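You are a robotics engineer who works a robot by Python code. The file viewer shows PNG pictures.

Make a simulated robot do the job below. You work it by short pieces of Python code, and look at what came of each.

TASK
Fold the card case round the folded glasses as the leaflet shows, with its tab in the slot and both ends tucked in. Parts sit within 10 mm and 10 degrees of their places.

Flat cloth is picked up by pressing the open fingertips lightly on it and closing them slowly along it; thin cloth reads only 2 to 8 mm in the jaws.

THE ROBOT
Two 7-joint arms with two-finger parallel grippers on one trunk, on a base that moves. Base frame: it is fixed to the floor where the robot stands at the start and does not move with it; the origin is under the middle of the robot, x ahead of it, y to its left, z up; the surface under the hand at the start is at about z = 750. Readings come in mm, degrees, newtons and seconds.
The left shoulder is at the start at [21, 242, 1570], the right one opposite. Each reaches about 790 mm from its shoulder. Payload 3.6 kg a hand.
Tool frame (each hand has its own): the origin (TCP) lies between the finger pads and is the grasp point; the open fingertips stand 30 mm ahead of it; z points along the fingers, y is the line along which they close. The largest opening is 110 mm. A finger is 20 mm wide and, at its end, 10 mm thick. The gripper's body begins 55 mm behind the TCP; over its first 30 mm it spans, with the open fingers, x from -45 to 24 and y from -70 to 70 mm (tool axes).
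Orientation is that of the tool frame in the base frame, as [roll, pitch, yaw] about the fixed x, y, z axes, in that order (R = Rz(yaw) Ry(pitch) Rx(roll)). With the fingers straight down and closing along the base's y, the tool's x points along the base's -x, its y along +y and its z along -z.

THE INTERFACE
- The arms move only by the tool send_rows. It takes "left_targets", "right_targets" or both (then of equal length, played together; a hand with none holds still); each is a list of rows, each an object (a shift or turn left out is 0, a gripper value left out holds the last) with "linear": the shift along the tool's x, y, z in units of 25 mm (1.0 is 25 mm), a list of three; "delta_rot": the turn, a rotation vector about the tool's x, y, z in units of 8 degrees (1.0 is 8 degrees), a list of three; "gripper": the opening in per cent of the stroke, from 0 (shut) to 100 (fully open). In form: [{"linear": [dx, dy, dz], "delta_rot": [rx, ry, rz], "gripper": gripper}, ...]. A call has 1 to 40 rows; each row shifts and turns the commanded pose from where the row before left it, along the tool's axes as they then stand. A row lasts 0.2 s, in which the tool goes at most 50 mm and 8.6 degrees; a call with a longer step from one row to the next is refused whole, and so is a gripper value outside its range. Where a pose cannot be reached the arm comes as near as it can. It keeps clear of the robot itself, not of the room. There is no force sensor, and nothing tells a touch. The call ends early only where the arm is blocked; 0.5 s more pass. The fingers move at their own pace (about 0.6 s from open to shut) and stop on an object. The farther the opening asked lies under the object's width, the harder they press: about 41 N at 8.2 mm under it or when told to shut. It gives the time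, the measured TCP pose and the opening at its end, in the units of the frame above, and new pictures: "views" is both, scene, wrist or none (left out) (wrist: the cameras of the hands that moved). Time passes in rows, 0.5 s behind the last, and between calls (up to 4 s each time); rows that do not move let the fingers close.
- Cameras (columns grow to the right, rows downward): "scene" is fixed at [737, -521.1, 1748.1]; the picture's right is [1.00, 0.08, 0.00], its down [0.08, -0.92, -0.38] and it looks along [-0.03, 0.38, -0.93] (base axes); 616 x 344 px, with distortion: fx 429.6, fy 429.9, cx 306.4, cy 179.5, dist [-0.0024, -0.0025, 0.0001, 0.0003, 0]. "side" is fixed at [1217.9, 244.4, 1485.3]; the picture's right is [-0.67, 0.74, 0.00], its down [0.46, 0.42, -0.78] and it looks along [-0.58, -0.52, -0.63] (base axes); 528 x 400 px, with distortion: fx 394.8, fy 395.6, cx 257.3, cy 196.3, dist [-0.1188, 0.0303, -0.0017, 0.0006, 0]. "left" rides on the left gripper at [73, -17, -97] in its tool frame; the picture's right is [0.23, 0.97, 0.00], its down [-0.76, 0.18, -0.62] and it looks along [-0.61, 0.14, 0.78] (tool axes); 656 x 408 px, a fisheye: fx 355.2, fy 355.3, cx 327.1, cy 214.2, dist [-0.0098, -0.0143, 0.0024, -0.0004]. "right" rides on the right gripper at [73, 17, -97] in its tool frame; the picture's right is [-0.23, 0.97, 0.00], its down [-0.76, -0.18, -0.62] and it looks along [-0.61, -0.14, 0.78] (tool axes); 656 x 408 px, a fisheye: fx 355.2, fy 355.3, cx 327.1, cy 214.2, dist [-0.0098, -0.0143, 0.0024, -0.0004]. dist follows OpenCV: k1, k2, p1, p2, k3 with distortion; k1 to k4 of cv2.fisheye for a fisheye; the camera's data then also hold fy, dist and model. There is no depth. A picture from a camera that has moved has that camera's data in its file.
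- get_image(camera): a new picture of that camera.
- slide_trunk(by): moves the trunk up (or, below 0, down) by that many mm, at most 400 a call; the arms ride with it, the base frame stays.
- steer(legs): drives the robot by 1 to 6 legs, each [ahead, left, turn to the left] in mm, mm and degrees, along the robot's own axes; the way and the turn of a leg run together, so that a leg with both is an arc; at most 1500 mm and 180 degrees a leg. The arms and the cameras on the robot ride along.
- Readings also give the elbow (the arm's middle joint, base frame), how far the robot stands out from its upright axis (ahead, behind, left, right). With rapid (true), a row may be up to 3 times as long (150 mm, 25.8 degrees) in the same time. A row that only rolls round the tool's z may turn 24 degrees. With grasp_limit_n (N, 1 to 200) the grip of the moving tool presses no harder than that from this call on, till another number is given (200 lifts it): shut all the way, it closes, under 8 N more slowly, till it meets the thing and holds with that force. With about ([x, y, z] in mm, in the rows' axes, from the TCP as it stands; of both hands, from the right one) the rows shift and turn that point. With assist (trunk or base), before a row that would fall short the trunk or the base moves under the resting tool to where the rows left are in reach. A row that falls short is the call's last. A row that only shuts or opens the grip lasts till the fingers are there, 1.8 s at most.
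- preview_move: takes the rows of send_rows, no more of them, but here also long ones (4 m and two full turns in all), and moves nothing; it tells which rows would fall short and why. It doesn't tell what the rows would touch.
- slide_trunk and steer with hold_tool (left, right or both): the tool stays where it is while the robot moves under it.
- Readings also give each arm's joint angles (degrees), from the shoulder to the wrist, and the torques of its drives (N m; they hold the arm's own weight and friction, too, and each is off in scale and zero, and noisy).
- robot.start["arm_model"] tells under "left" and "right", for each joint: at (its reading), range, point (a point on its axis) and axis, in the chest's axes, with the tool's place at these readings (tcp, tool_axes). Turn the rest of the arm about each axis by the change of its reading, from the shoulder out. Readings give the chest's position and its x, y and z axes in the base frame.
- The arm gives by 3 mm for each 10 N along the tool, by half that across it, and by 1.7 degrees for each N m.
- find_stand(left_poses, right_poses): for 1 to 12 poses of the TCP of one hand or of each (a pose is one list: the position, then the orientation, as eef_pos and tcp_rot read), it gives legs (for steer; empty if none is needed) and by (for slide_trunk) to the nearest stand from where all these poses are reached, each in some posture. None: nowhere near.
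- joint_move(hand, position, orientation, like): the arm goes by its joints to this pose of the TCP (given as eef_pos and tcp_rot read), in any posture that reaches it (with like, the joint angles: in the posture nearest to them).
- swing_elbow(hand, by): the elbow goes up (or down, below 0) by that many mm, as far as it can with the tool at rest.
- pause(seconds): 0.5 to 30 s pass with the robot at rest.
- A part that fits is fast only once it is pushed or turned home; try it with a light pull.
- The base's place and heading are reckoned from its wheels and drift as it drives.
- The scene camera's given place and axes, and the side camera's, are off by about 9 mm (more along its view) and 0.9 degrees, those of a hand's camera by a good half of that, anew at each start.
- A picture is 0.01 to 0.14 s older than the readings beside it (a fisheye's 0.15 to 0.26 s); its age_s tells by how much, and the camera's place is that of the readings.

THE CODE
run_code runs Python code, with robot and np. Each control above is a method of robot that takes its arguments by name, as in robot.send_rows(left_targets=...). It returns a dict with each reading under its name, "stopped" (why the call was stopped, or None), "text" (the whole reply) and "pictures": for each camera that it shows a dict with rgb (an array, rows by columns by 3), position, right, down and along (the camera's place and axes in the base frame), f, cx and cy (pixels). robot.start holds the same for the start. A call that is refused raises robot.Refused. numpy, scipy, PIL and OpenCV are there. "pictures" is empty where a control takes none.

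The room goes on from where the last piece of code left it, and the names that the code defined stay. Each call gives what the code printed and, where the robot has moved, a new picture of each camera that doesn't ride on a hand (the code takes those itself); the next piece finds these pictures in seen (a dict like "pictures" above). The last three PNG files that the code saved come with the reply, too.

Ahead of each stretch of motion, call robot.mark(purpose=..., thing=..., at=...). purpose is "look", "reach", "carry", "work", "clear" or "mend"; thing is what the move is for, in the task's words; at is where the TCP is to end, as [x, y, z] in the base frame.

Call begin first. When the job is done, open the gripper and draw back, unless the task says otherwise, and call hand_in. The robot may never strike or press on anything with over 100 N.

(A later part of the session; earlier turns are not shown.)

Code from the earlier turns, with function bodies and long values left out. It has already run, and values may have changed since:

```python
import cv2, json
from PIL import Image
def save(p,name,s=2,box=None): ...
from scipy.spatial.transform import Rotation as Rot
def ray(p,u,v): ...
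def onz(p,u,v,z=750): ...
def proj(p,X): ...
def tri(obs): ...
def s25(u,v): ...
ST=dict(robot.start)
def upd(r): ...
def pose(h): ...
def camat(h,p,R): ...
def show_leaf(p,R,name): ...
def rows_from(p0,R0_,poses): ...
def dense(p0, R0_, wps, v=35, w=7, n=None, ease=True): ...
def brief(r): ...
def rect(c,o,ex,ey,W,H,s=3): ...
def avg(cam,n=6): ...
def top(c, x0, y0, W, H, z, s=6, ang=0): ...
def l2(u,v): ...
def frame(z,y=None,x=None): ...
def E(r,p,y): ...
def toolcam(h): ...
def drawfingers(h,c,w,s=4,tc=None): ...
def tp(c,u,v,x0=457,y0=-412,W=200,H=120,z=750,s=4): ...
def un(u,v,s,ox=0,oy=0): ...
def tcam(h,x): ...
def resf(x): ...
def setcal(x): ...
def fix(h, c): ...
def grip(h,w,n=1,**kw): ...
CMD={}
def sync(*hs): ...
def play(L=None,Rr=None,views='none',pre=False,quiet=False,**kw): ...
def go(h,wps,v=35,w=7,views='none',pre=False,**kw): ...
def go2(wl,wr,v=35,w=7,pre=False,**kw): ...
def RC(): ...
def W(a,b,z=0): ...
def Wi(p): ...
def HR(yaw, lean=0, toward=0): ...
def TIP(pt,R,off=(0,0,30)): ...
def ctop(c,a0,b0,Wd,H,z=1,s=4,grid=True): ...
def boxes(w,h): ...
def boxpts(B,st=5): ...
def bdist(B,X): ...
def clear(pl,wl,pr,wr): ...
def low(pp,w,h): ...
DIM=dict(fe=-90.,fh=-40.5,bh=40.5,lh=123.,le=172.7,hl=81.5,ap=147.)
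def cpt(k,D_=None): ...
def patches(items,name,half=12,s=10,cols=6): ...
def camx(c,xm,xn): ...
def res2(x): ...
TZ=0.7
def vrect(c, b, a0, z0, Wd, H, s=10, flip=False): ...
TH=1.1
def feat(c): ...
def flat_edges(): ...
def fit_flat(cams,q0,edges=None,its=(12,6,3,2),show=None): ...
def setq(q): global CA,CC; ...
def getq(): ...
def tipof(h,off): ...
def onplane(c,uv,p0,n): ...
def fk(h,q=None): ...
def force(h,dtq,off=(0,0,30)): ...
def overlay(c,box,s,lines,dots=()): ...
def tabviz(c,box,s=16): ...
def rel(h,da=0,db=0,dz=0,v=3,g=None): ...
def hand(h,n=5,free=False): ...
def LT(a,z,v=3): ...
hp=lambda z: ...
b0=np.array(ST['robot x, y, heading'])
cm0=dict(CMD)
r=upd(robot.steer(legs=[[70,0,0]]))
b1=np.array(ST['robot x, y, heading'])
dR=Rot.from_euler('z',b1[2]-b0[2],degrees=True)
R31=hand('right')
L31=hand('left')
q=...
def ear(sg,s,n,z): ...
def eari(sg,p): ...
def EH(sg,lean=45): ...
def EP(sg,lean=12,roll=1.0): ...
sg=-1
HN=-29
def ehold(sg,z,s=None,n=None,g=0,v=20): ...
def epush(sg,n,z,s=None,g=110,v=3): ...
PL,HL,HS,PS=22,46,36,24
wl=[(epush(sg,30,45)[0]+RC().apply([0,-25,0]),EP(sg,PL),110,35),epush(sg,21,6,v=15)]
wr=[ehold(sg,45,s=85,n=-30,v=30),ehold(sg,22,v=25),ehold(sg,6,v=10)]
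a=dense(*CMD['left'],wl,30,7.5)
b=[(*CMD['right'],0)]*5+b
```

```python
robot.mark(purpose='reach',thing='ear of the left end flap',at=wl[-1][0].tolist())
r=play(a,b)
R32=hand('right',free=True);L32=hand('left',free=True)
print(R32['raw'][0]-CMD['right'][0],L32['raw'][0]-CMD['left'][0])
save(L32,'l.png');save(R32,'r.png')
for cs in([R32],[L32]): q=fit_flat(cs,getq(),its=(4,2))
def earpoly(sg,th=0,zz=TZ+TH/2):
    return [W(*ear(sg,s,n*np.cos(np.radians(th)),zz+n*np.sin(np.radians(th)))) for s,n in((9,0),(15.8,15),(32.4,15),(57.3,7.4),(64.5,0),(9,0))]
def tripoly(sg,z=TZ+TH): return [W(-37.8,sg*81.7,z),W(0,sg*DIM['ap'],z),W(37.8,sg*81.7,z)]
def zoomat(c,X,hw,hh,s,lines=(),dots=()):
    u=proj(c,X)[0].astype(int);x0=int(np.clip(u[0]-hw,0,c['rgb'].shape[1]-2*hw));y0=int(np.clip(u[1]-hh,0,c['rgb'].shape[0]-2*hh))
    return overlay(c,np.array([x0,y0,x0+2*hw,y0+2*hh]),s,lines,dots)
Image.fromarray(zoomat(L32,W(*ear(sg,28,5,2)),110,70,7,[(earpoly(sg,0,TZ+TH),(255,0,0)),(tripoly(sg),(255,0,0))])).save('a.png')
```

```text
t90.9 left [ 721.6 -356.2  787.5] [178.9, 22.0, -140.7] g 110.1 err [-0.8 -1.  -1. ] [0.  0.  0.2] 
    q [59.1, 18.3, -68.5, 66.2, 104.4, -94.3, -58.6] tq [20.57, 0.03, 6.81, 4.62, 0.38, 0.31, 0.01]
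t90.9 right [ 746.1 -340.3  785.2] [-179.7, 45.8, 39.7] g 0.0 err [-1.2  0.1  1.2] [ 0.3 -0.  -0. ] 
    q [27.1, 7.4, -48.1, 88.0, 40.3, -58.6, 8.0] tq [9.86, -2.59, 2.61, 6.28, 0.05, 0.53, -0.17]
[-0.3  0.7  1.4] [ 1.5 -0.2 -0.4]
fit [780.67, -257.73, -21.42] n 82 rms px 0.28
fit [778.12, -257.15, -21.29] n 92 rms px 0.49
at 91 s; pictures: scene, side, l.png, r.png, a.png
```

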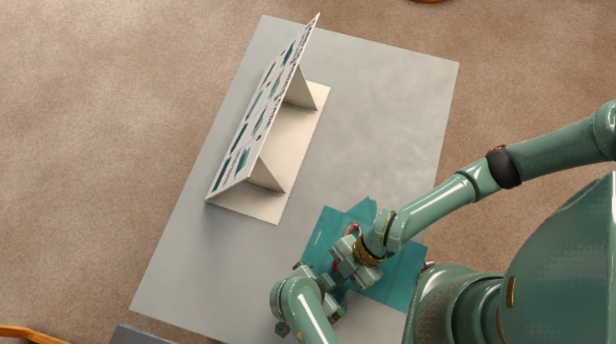

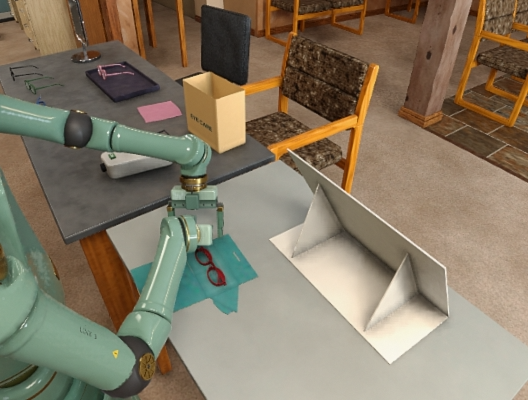

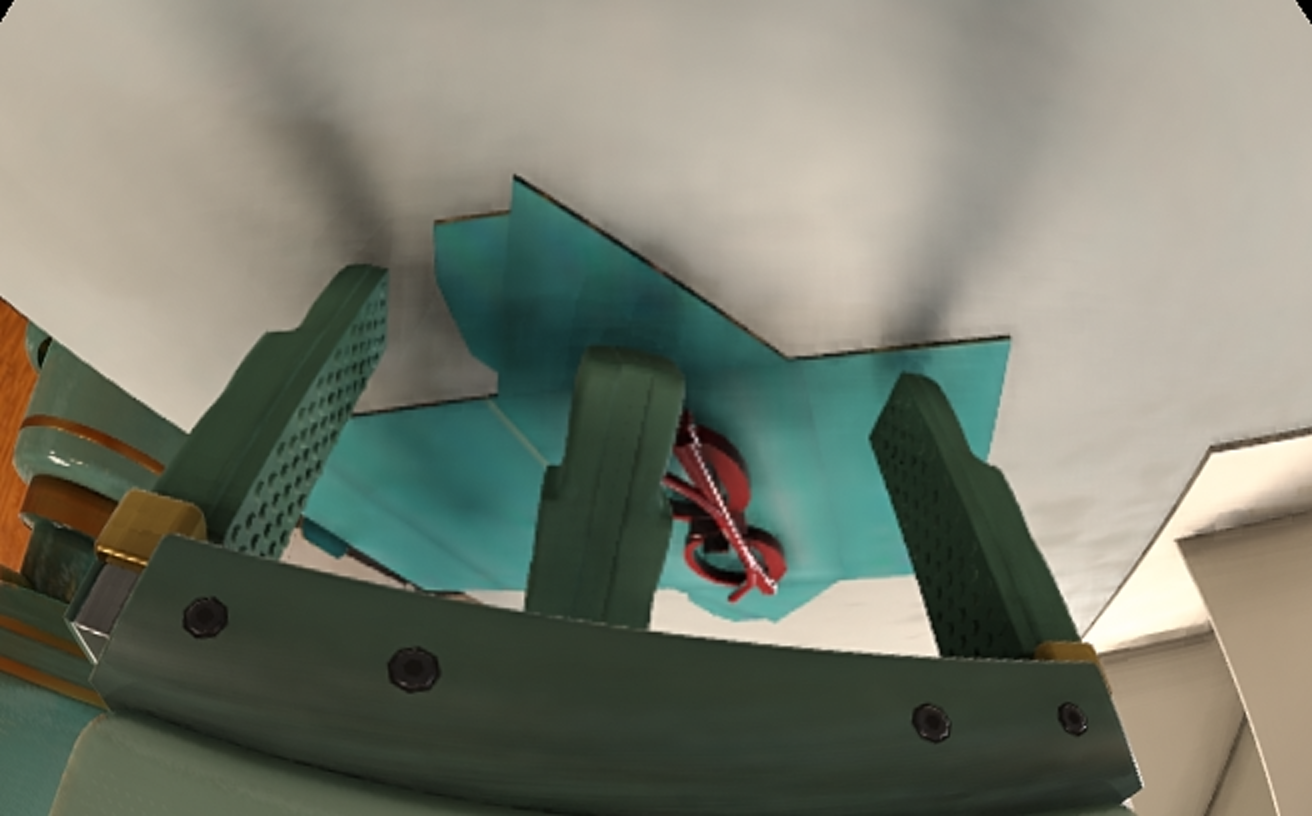

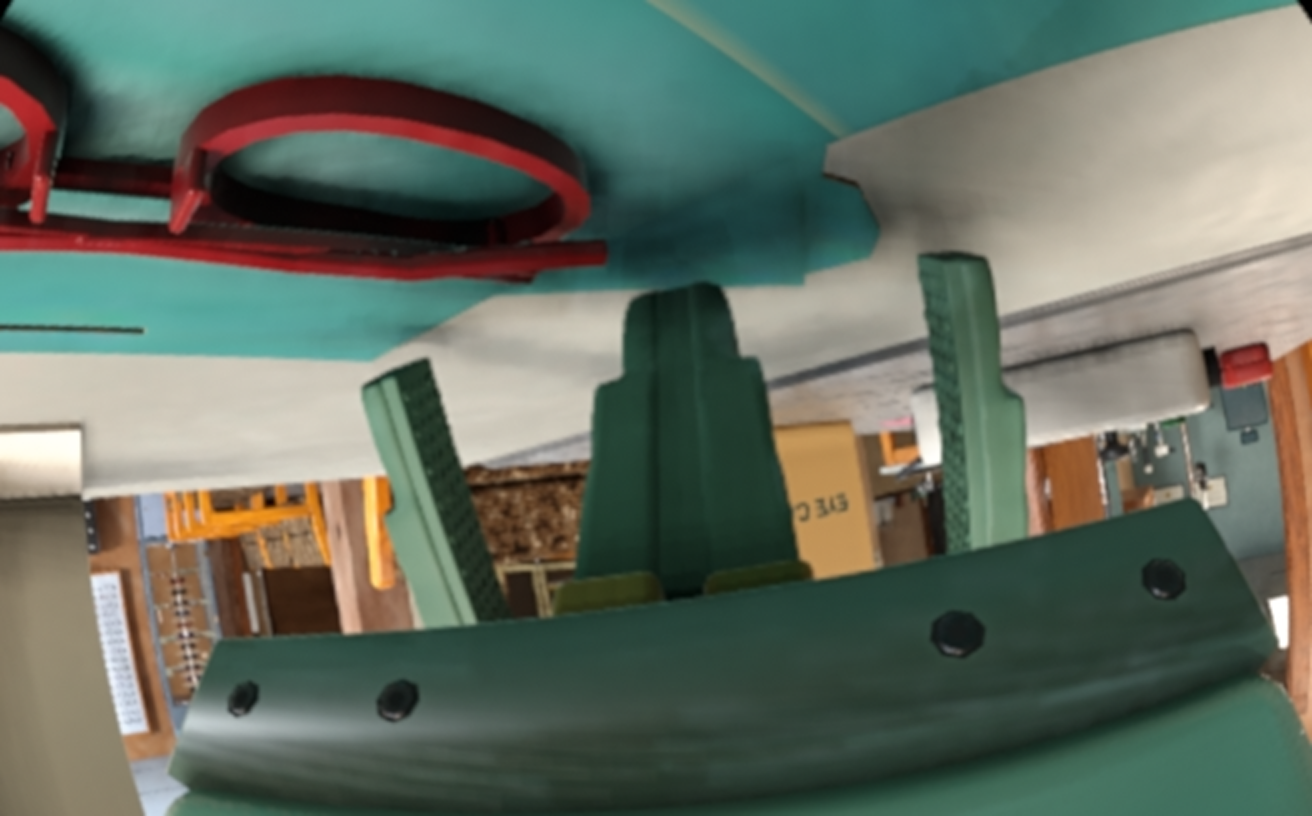

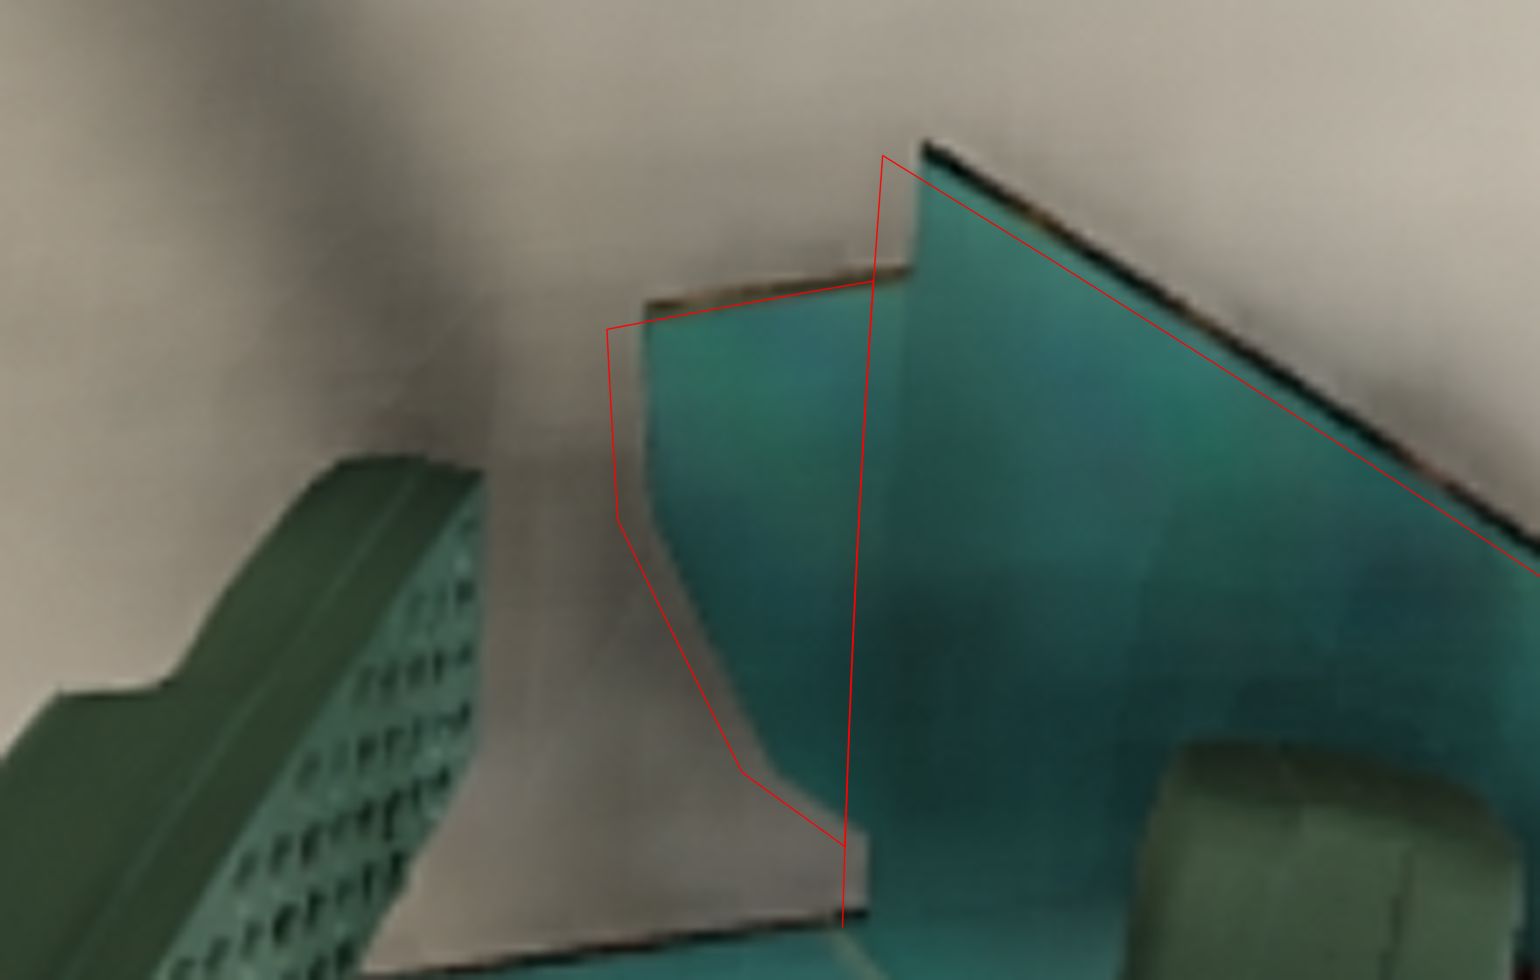

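```python
setq(q)
CMD['right']=(CMD['right'][0]+(-.5,.3,.9),CMD['right'][1]);CMD['left']=(CMD['left'][0]+(.2,-.4,-.5),CMD['left'][1])
tqL=np.array(ST['left_joint torques']);tqR=np.array(ST['right_joint torques'])
robot.mark(purpose='work',thing='ear of the left end flap',at=epush(sg,-9,6)[0].tolist())
r=go2([epush(sg,19,-1.0,v=3)],[ehold(sg,-3.5,v=4)])
R33=hand('right');L33=hand('left')
print(force('left',ST['left_joint torques']-tqL),force('right',ST['right_joint torques']-tqR))
def ptip(h,sg,c): return eari(sg,Wi(c['tp'][0]+c['tp'][1].apply((10,sg*55,30))))
q=fit_flat([L33],getq(),its=(3,2));setq(q);print(ptip('left',sg,L33),eari(sg,tipof('right',(10,0,30))))
Image.fromarray(zoomat(L33,W(*ear(sg,28,5,2)),110,70,7,[(earpoly(sg,0,TZ+TH),(255,0,0)),(tripoly(sg),(255,0,0))])).save('a.png')
save(R33['rgb'][::-1,::-1].copy(),'r.png',8,(130,230,330,340))
```

```text
t92.1 left [ 720.6 -352.5  781.6] [179.1, 22.1, -141.6] g 110.1 err [0.9 0.3 0.1] [-0.1 -0.2  0. ] 
    q [59.1, 16.6, -68.5, 63.0, 104.4, -94.4, -60.8] tq [21.08, 0.09, 6.33, 3.41, -0.35, 0.13, -0.16]
t92.1 right [ 747.5 -339.8  779.8] [-179.8, 46.9, 38.5] g 0.0 err [1.4 0.2 5.3] [-0.5  0.8 -0.4] 
    q [26.3, 7.0, -48.0, 86.8, 38.6, -56.0, 7.8] tq [4.98, 0.85, 1.42, 1.44, -0.07, -0.82, -0.2]
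[2.1 1.4 2.9] [ 0.8  1.2 11.5]
fit [778.32, -258.93, -21.52] n 85 rms px 0.64
[26.8 19.1 -0.2] [ 37.9 -29.5   2. ]
at 92 s; pictures: scene, side, a.png, r.png
```

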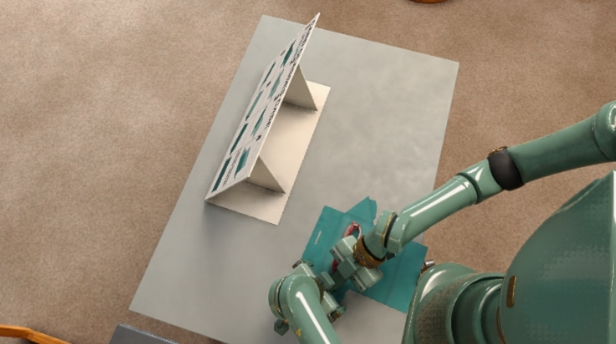

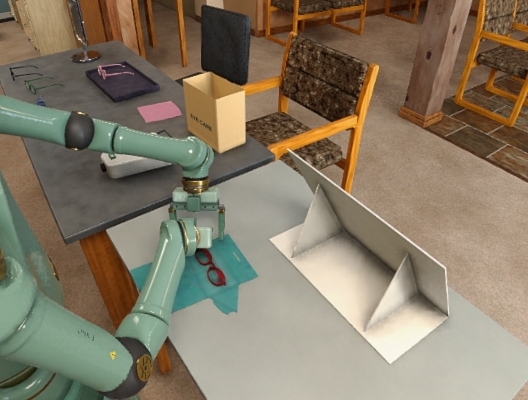

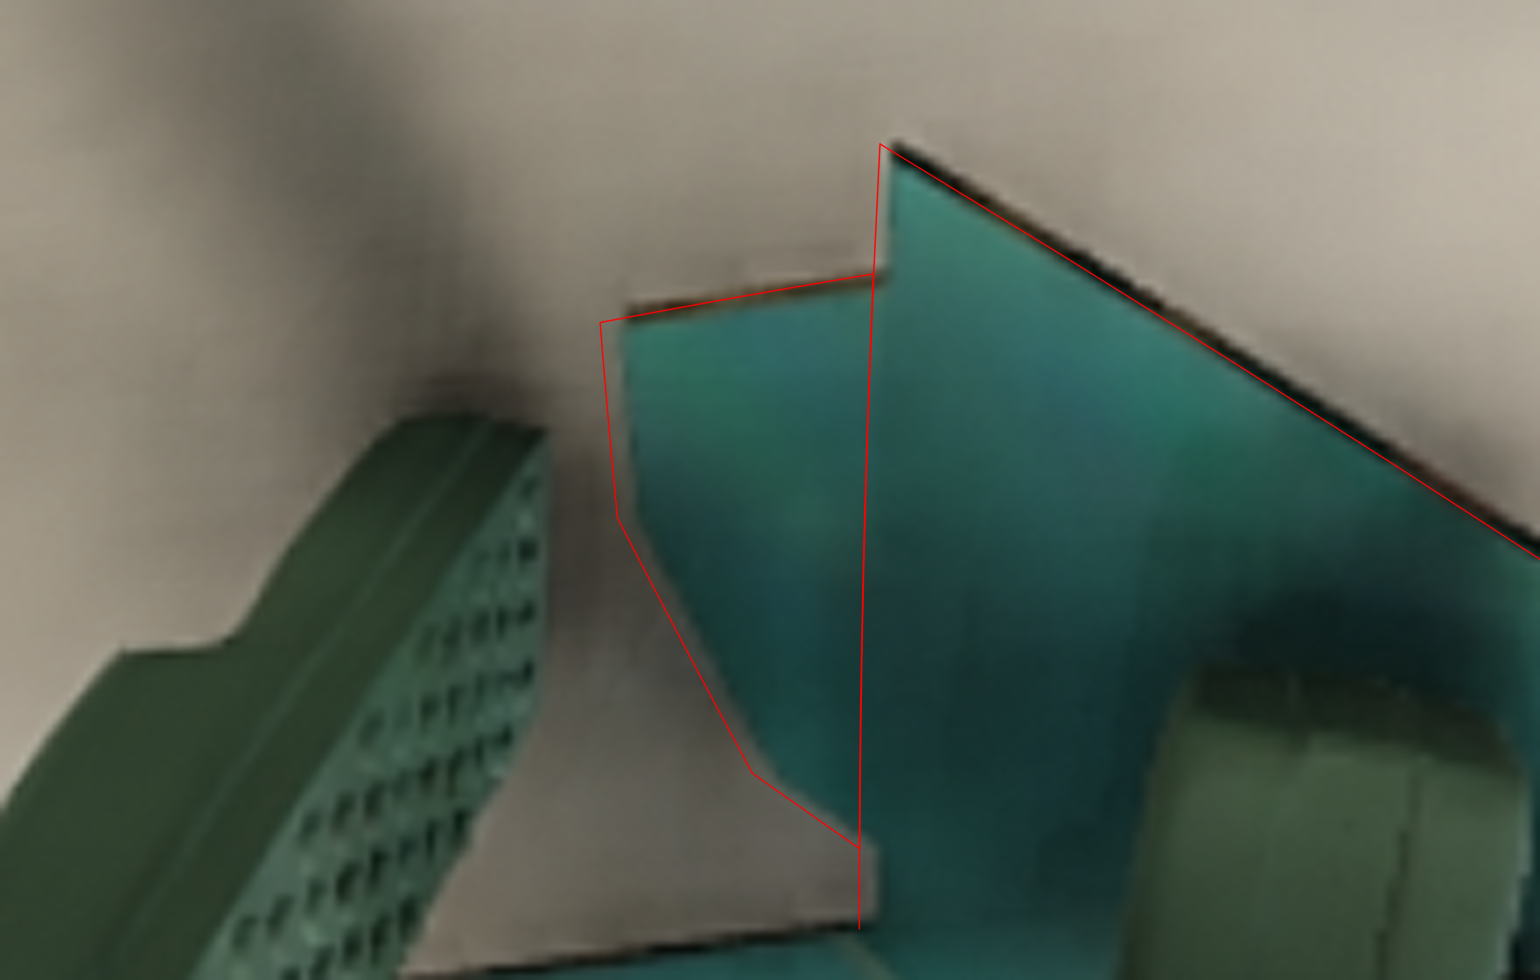

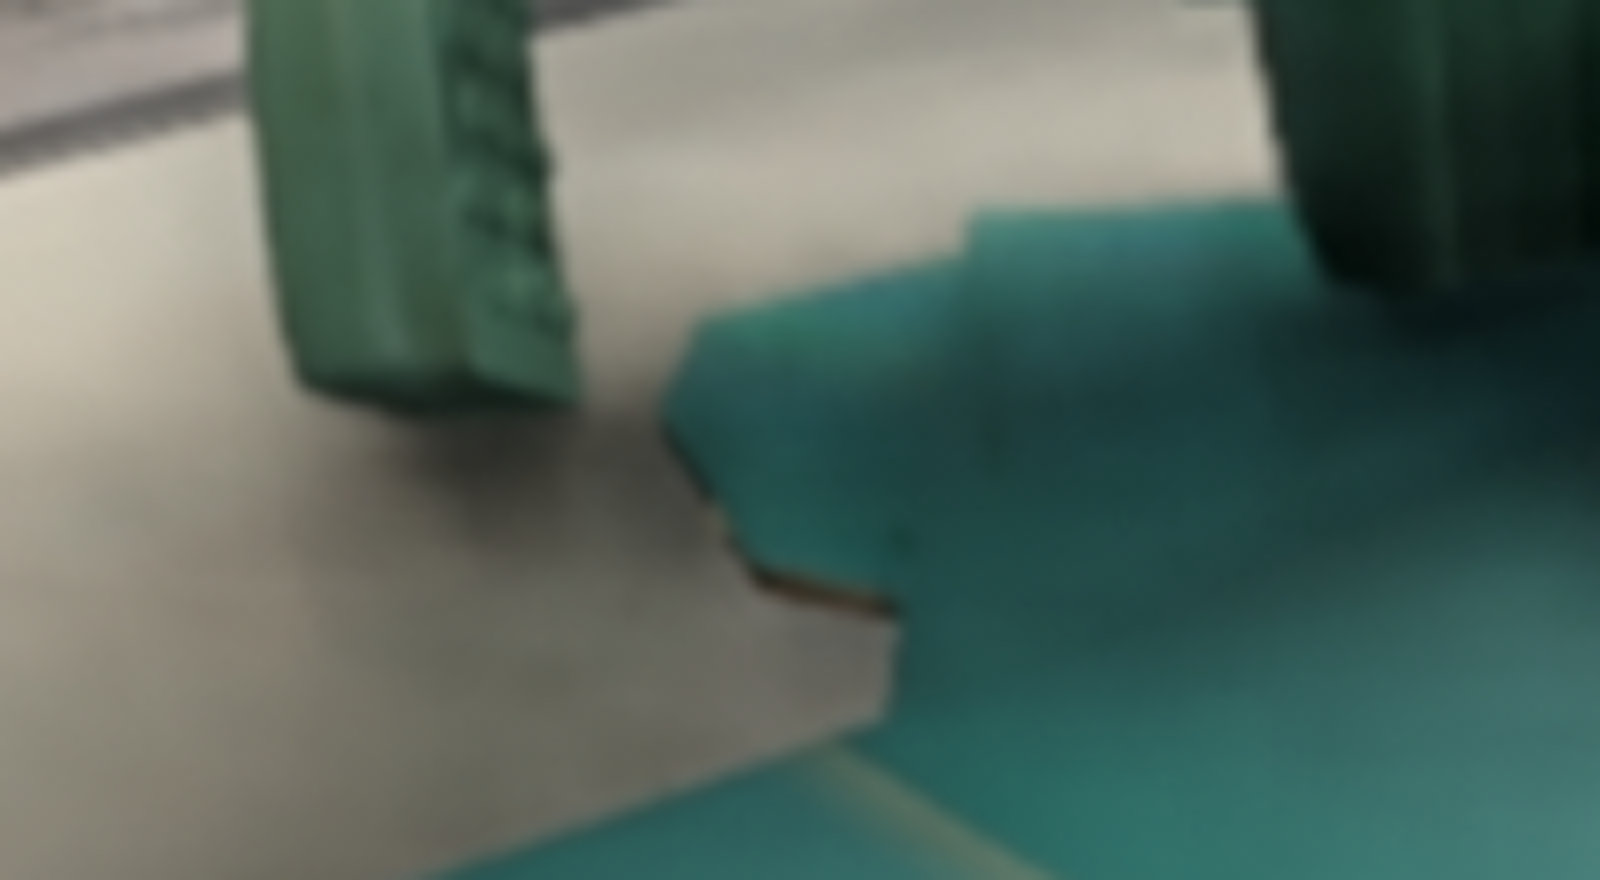

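```python
def erel(h,sg,base,dn,dz,v=2.5,ds=0):
    d=np.array(ear(sg,ds,dn,dz))-np.array(ear(sg,0,0,0));return (base[0]+RC().apply(d),base[1],None,v)
H0=erel('left',sg,CMD['left'],-4.8-14.4,0.8,ds=-2)[:2]
r0=11.8
wps=[erel('left',sg,H0,15,-1.5),erel('left',sg,H0,r0,-1.3,2)]+[erel('left',sg,H0,r0*np.cos(np.radians(t))+0*t,(r0+1)*np.sin(np.radians(t)),1.6) for t in(5,15,25,35,42)]
r=go('left',wps)
R34=hand('right');L34=hand('left');print(force('left',ST['left_joint torques']-tqL),ptip('left',sg,L34))
Image.fromarray(zoomat(L34,W(*ear(sg,28,5,2)),110,70,7,[(earpoly(sg,45),(255,0,0)),(tripoly(sg),(255,0,0))])).save('a.png')
save(R34['rgb'][::-1,::-1].copy(),'r.png',8,(130,220,330,330))
```

```text
t94.6 left [ 713.  -346.1  790.6] [178.9, 21.9, -141.8] g 110.1 err [ 1.3 -0.2 -0.3] [-0.   0.1 -0.1] 
    q [60.6, 15.2, -68.0, 60.9, 105.1, -95.4, -61.1] tq [21.63, -1.01, 6.49, 4.31, 0.53, 0.13, -0.02]
[-1.2  0.4 -1.3] [23.8  8.   9.1]
at 95 s; pictures: scene, side, a.png, r.png
```

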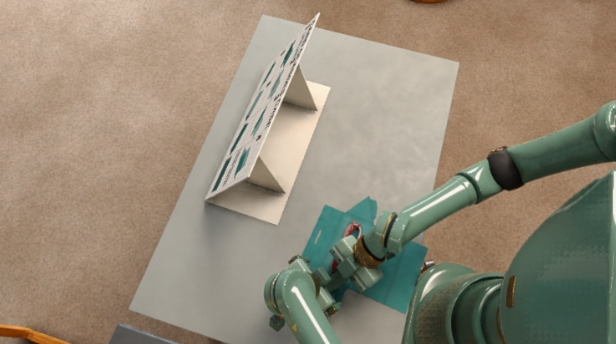

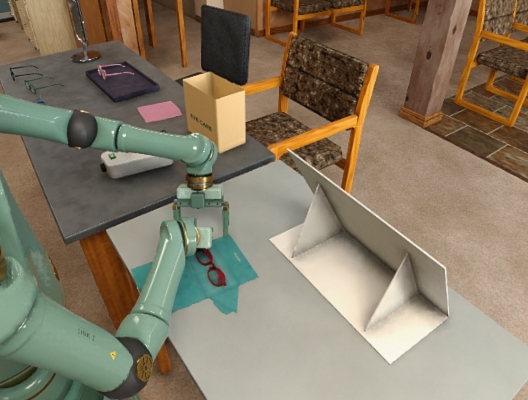

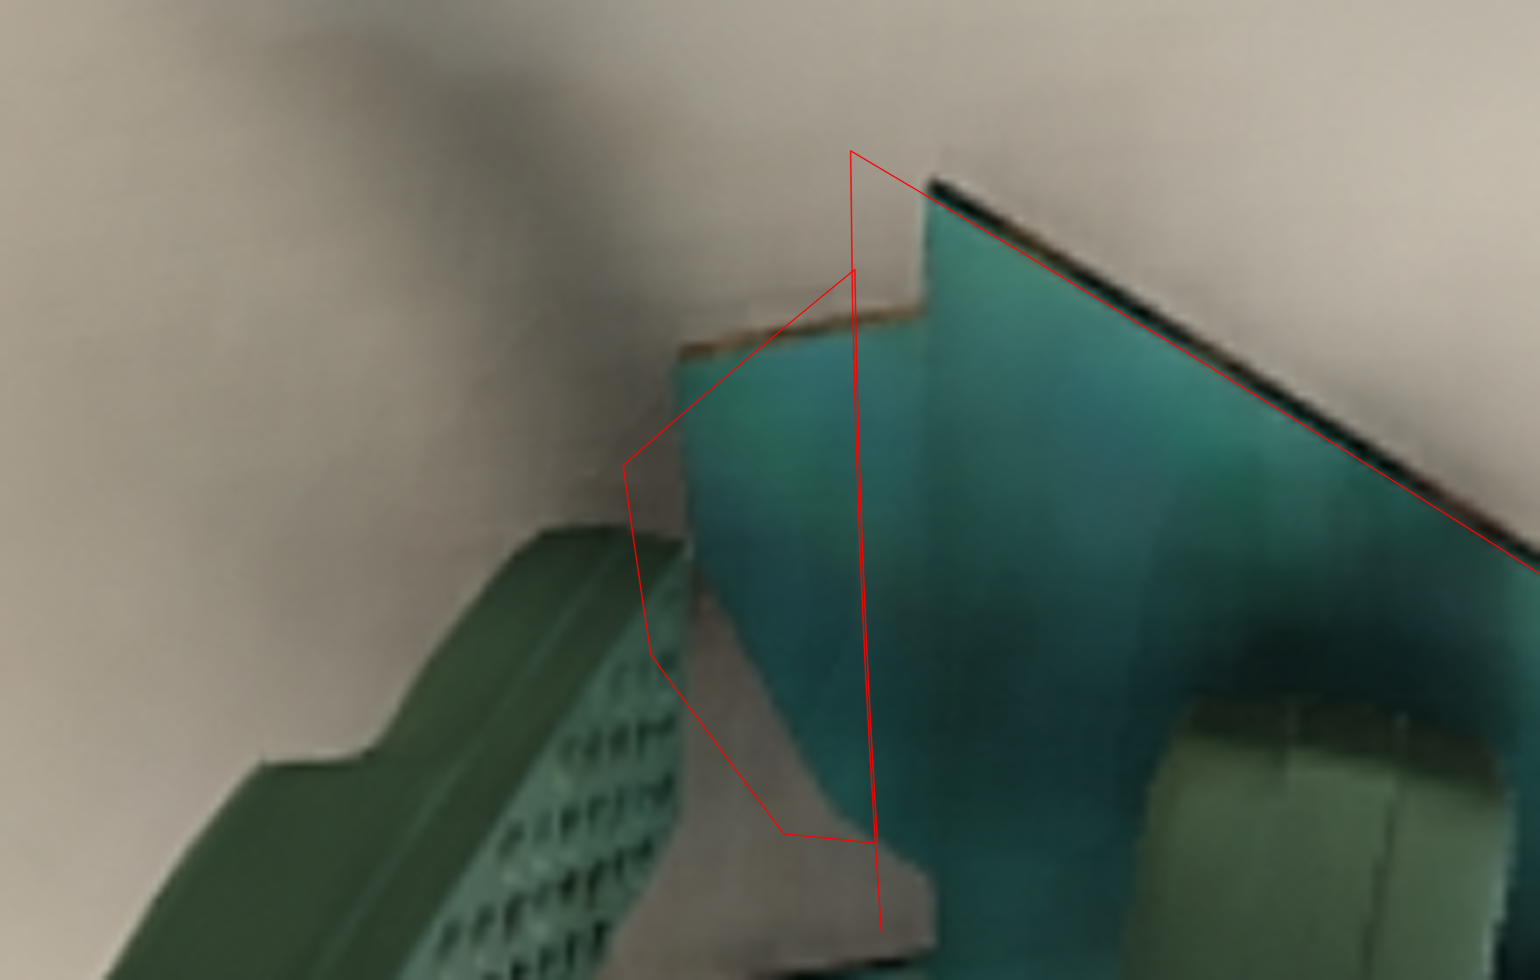

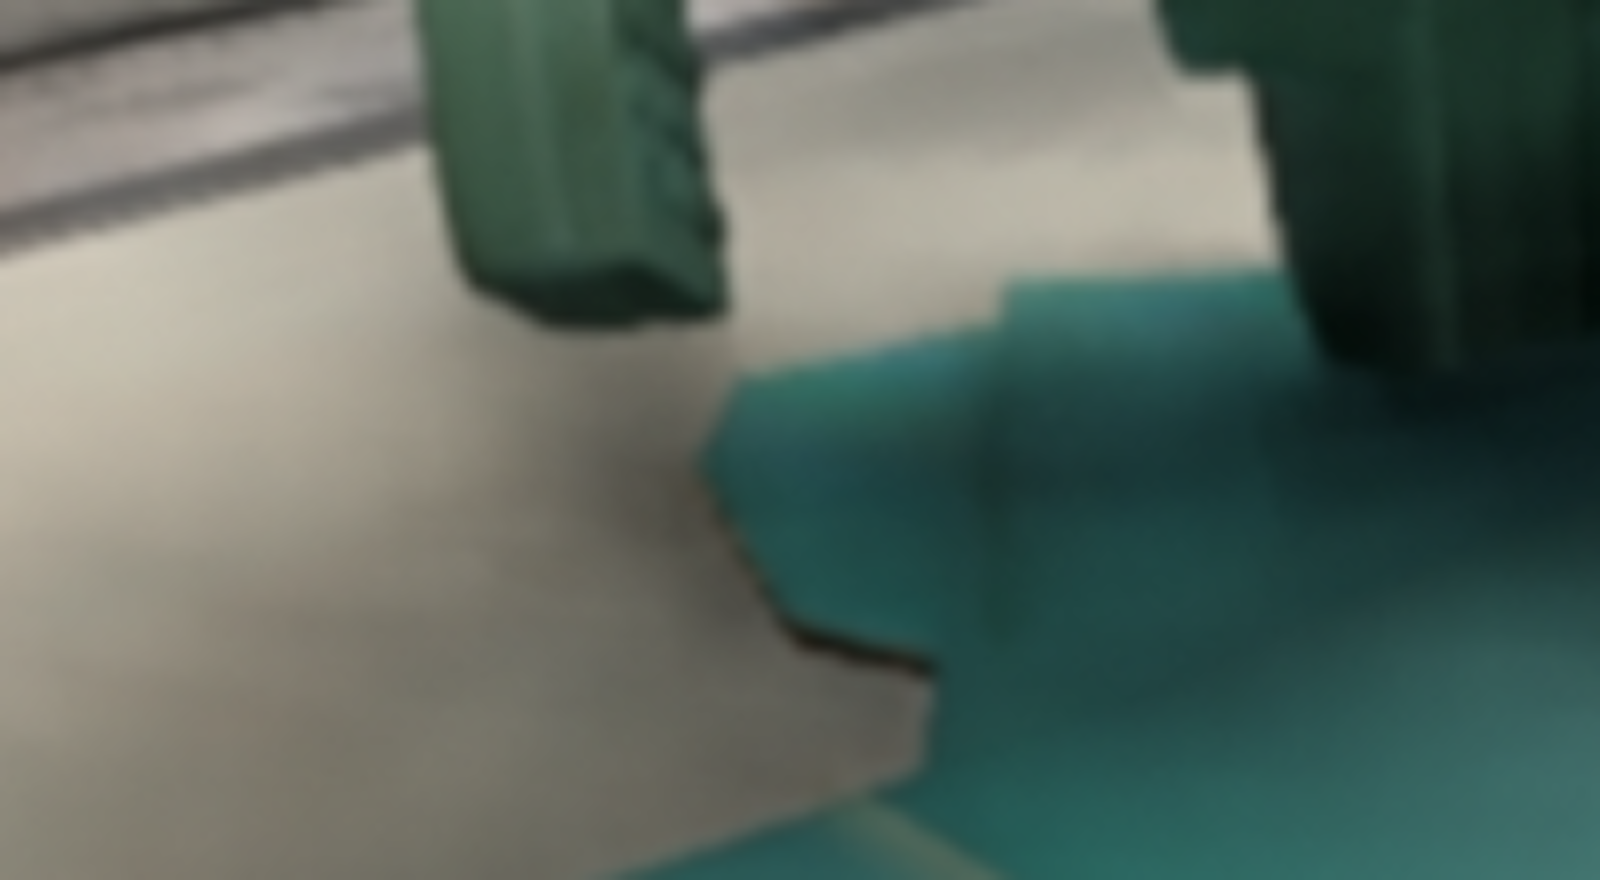

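```python
def track(c0,c1,box):
    g0=cv2.cvtColor(c0['rgb'],cv2.COLOR_RGB2LAB).astype(np.float32);g1=cv2.cvtColor(c1['rgb'],cv2.COLOR_RGB2LAB).astype(np.float32)
    x0,y0,x1,y1=box;m=25;up=lambda a:cv2.resize(a,None,fx=5,fy=5,interpolation=cv2.INTER_CUBIC)
    t=up(g0[y0:y1,x0:x1]);s=up(g1[y0-m:y1+m,x0-m:x1+m]);res=cv2.matchTemplate(s,t,cv2.TM_CCOEFF_NORMED);_,mx,_,l=cv2.minMaxLoc(res)
    return np.round((np.array(l)/5-m),1).tolist(),round(mx,2)
BX={'apex':(392,128,412,150),'corner':(402,60,424,80),'frontcorner':(175,168,200,188)}
print([(k,track(R33,R34,b)) for k,b in BX.items()])
def rview(c,s=5): return cv2.resize(c['rgb'][::-1,::-1][215:330,140:310],None,fx=s,fy=s,interpolation=cv2.INTER_CUBIC)
robot.mark(purpose='mend',thing='ear of the left end flap',at=epush(sg,-9,6)[0].tolist())
r=go2([erel('left',sg,H0,14.8,5,4),erel('left',sg,H0,14.3,-2,3)],[rel('right',0,0,-2.5,2)])
Ra=hand('right');La=hand('left')
print([(k,track(R34,Ra,b)) for k,b in BX.items()])
Image.fromarray(zoomat(La,W(*ear(sg,28,5,2)),110,70,7,[(earpoly(sg,0),(255,0,0)),(tripoly(sg),(255,0,0))])).save('a.png')
Image.fromarray(rview(Ra,8)).save('r.png')
```

```text
[('apex', ([-4.0, 1.4], 0.99)), ('corner', ([-3.8, 3.8], 0.97)), ('frontcorner', ([-12.6, 1.6], 0.7))]
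t96.0 left [ 715.8 -350.3  782.6] [179.2, 22.0, -141.5] g 110.1 err [ 0.7 -0.1  2.3] [-0.2 -0.2  0.1] 
    q [59.6, 15.2, -68.1, 60.5, 104.4, -94.7, -62.0] tq [20.15, -0.78, 5.48, 3.13, -0.09, 0.31, -0.14]
t96.0 right [ 746.6 -341.1  778.5] [-179.9, 47.1, 38.5] g 0.0 err [ 0.5 -1.1  6.5] [-0.6  0.9 -0.3] 
    q [26.4, 7.0, -48.0, 86.5, 38.4, -55.2, 7.5] tq [2.87, 1.17, 0.3, -1.35, -0.22, -1.59, -0.19]
[('apex', ([-1.2, -0.6], 1.0)), ('corner', ([-0.2, 0.4], 0.97)), ('frontcorner', ([3.0, -1.6], 0.66))]
at 96 s; pictures: scene, side, a.png, r.png
```

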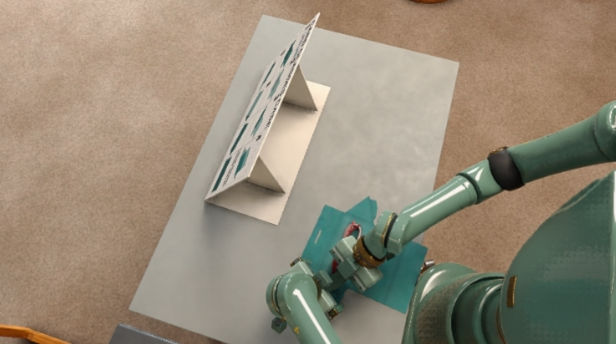

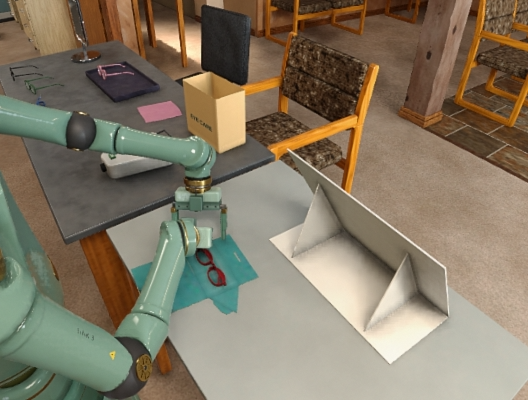

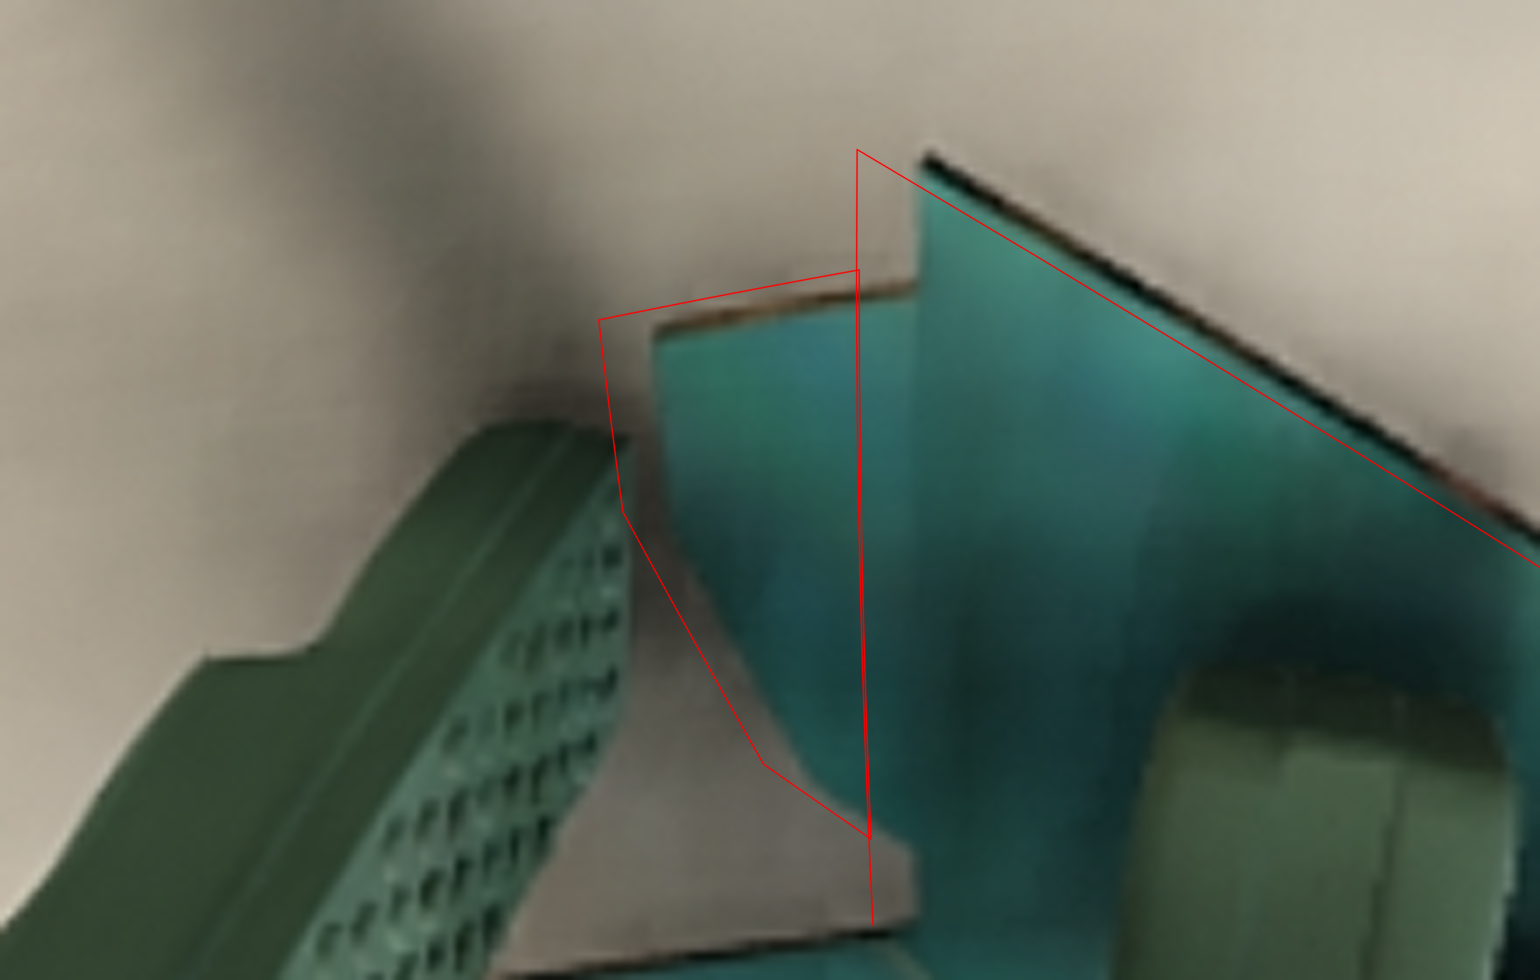

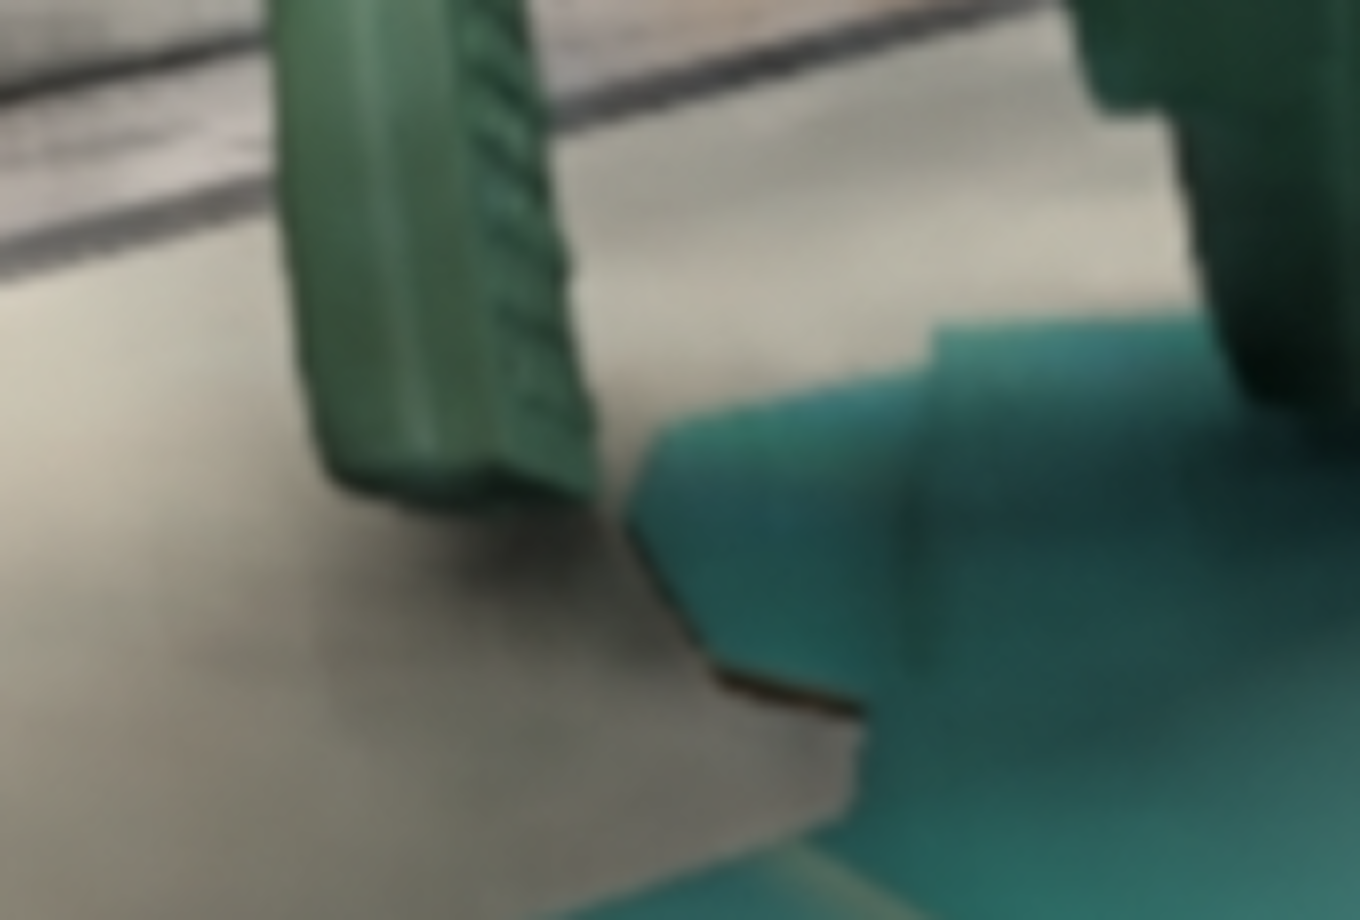

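```python
r=go('left',[erel('left',sg,H0,10.8,-1.2,2)])
Rb=hand('right');Lb=hand('left')
BX={'apex':(388,128,408,150),'corner':(398,63,420,83),'bg':(480,200,520,230)}
print([(k,track(Ra,Rb,b)) for k,b in BX.items()]);print(force('left',ST['left_joint torques']-tqL),ptip('left',sg,Lb))
Image.fromarray(zoomat(Lb,W(*ear(sg,28,5,2)),110,70,7,[])).save('a.png')
Image.fromarray(rview(Rb,8)).save('r.png')
```

```text
t96.7 left [ 715.6 -349.   781.9] [179.2, 22.0, -141.5] g 110.1 err [ 2.7 -1.5  0.8] [-0.2 -0.2  0.1] 
    q [59.8, 14.9, -68.0, 59.9, 104.4, -94.7, -62.2] tq [20.57, -0.53, 6.7, 4.27, -0.1, 0.83, -0.11]
[('apex', ([0.0, 0.0], 1.0)), ('corner', ([0.2, 0.6], 0.98)), ('bg', ([-1.2, 0.0], 0.99))]
[ 4.1 -1.6  4.2] [24.2 12.2  0.1]
at 97 s; pictures: scene, side, a.png, r.png
```

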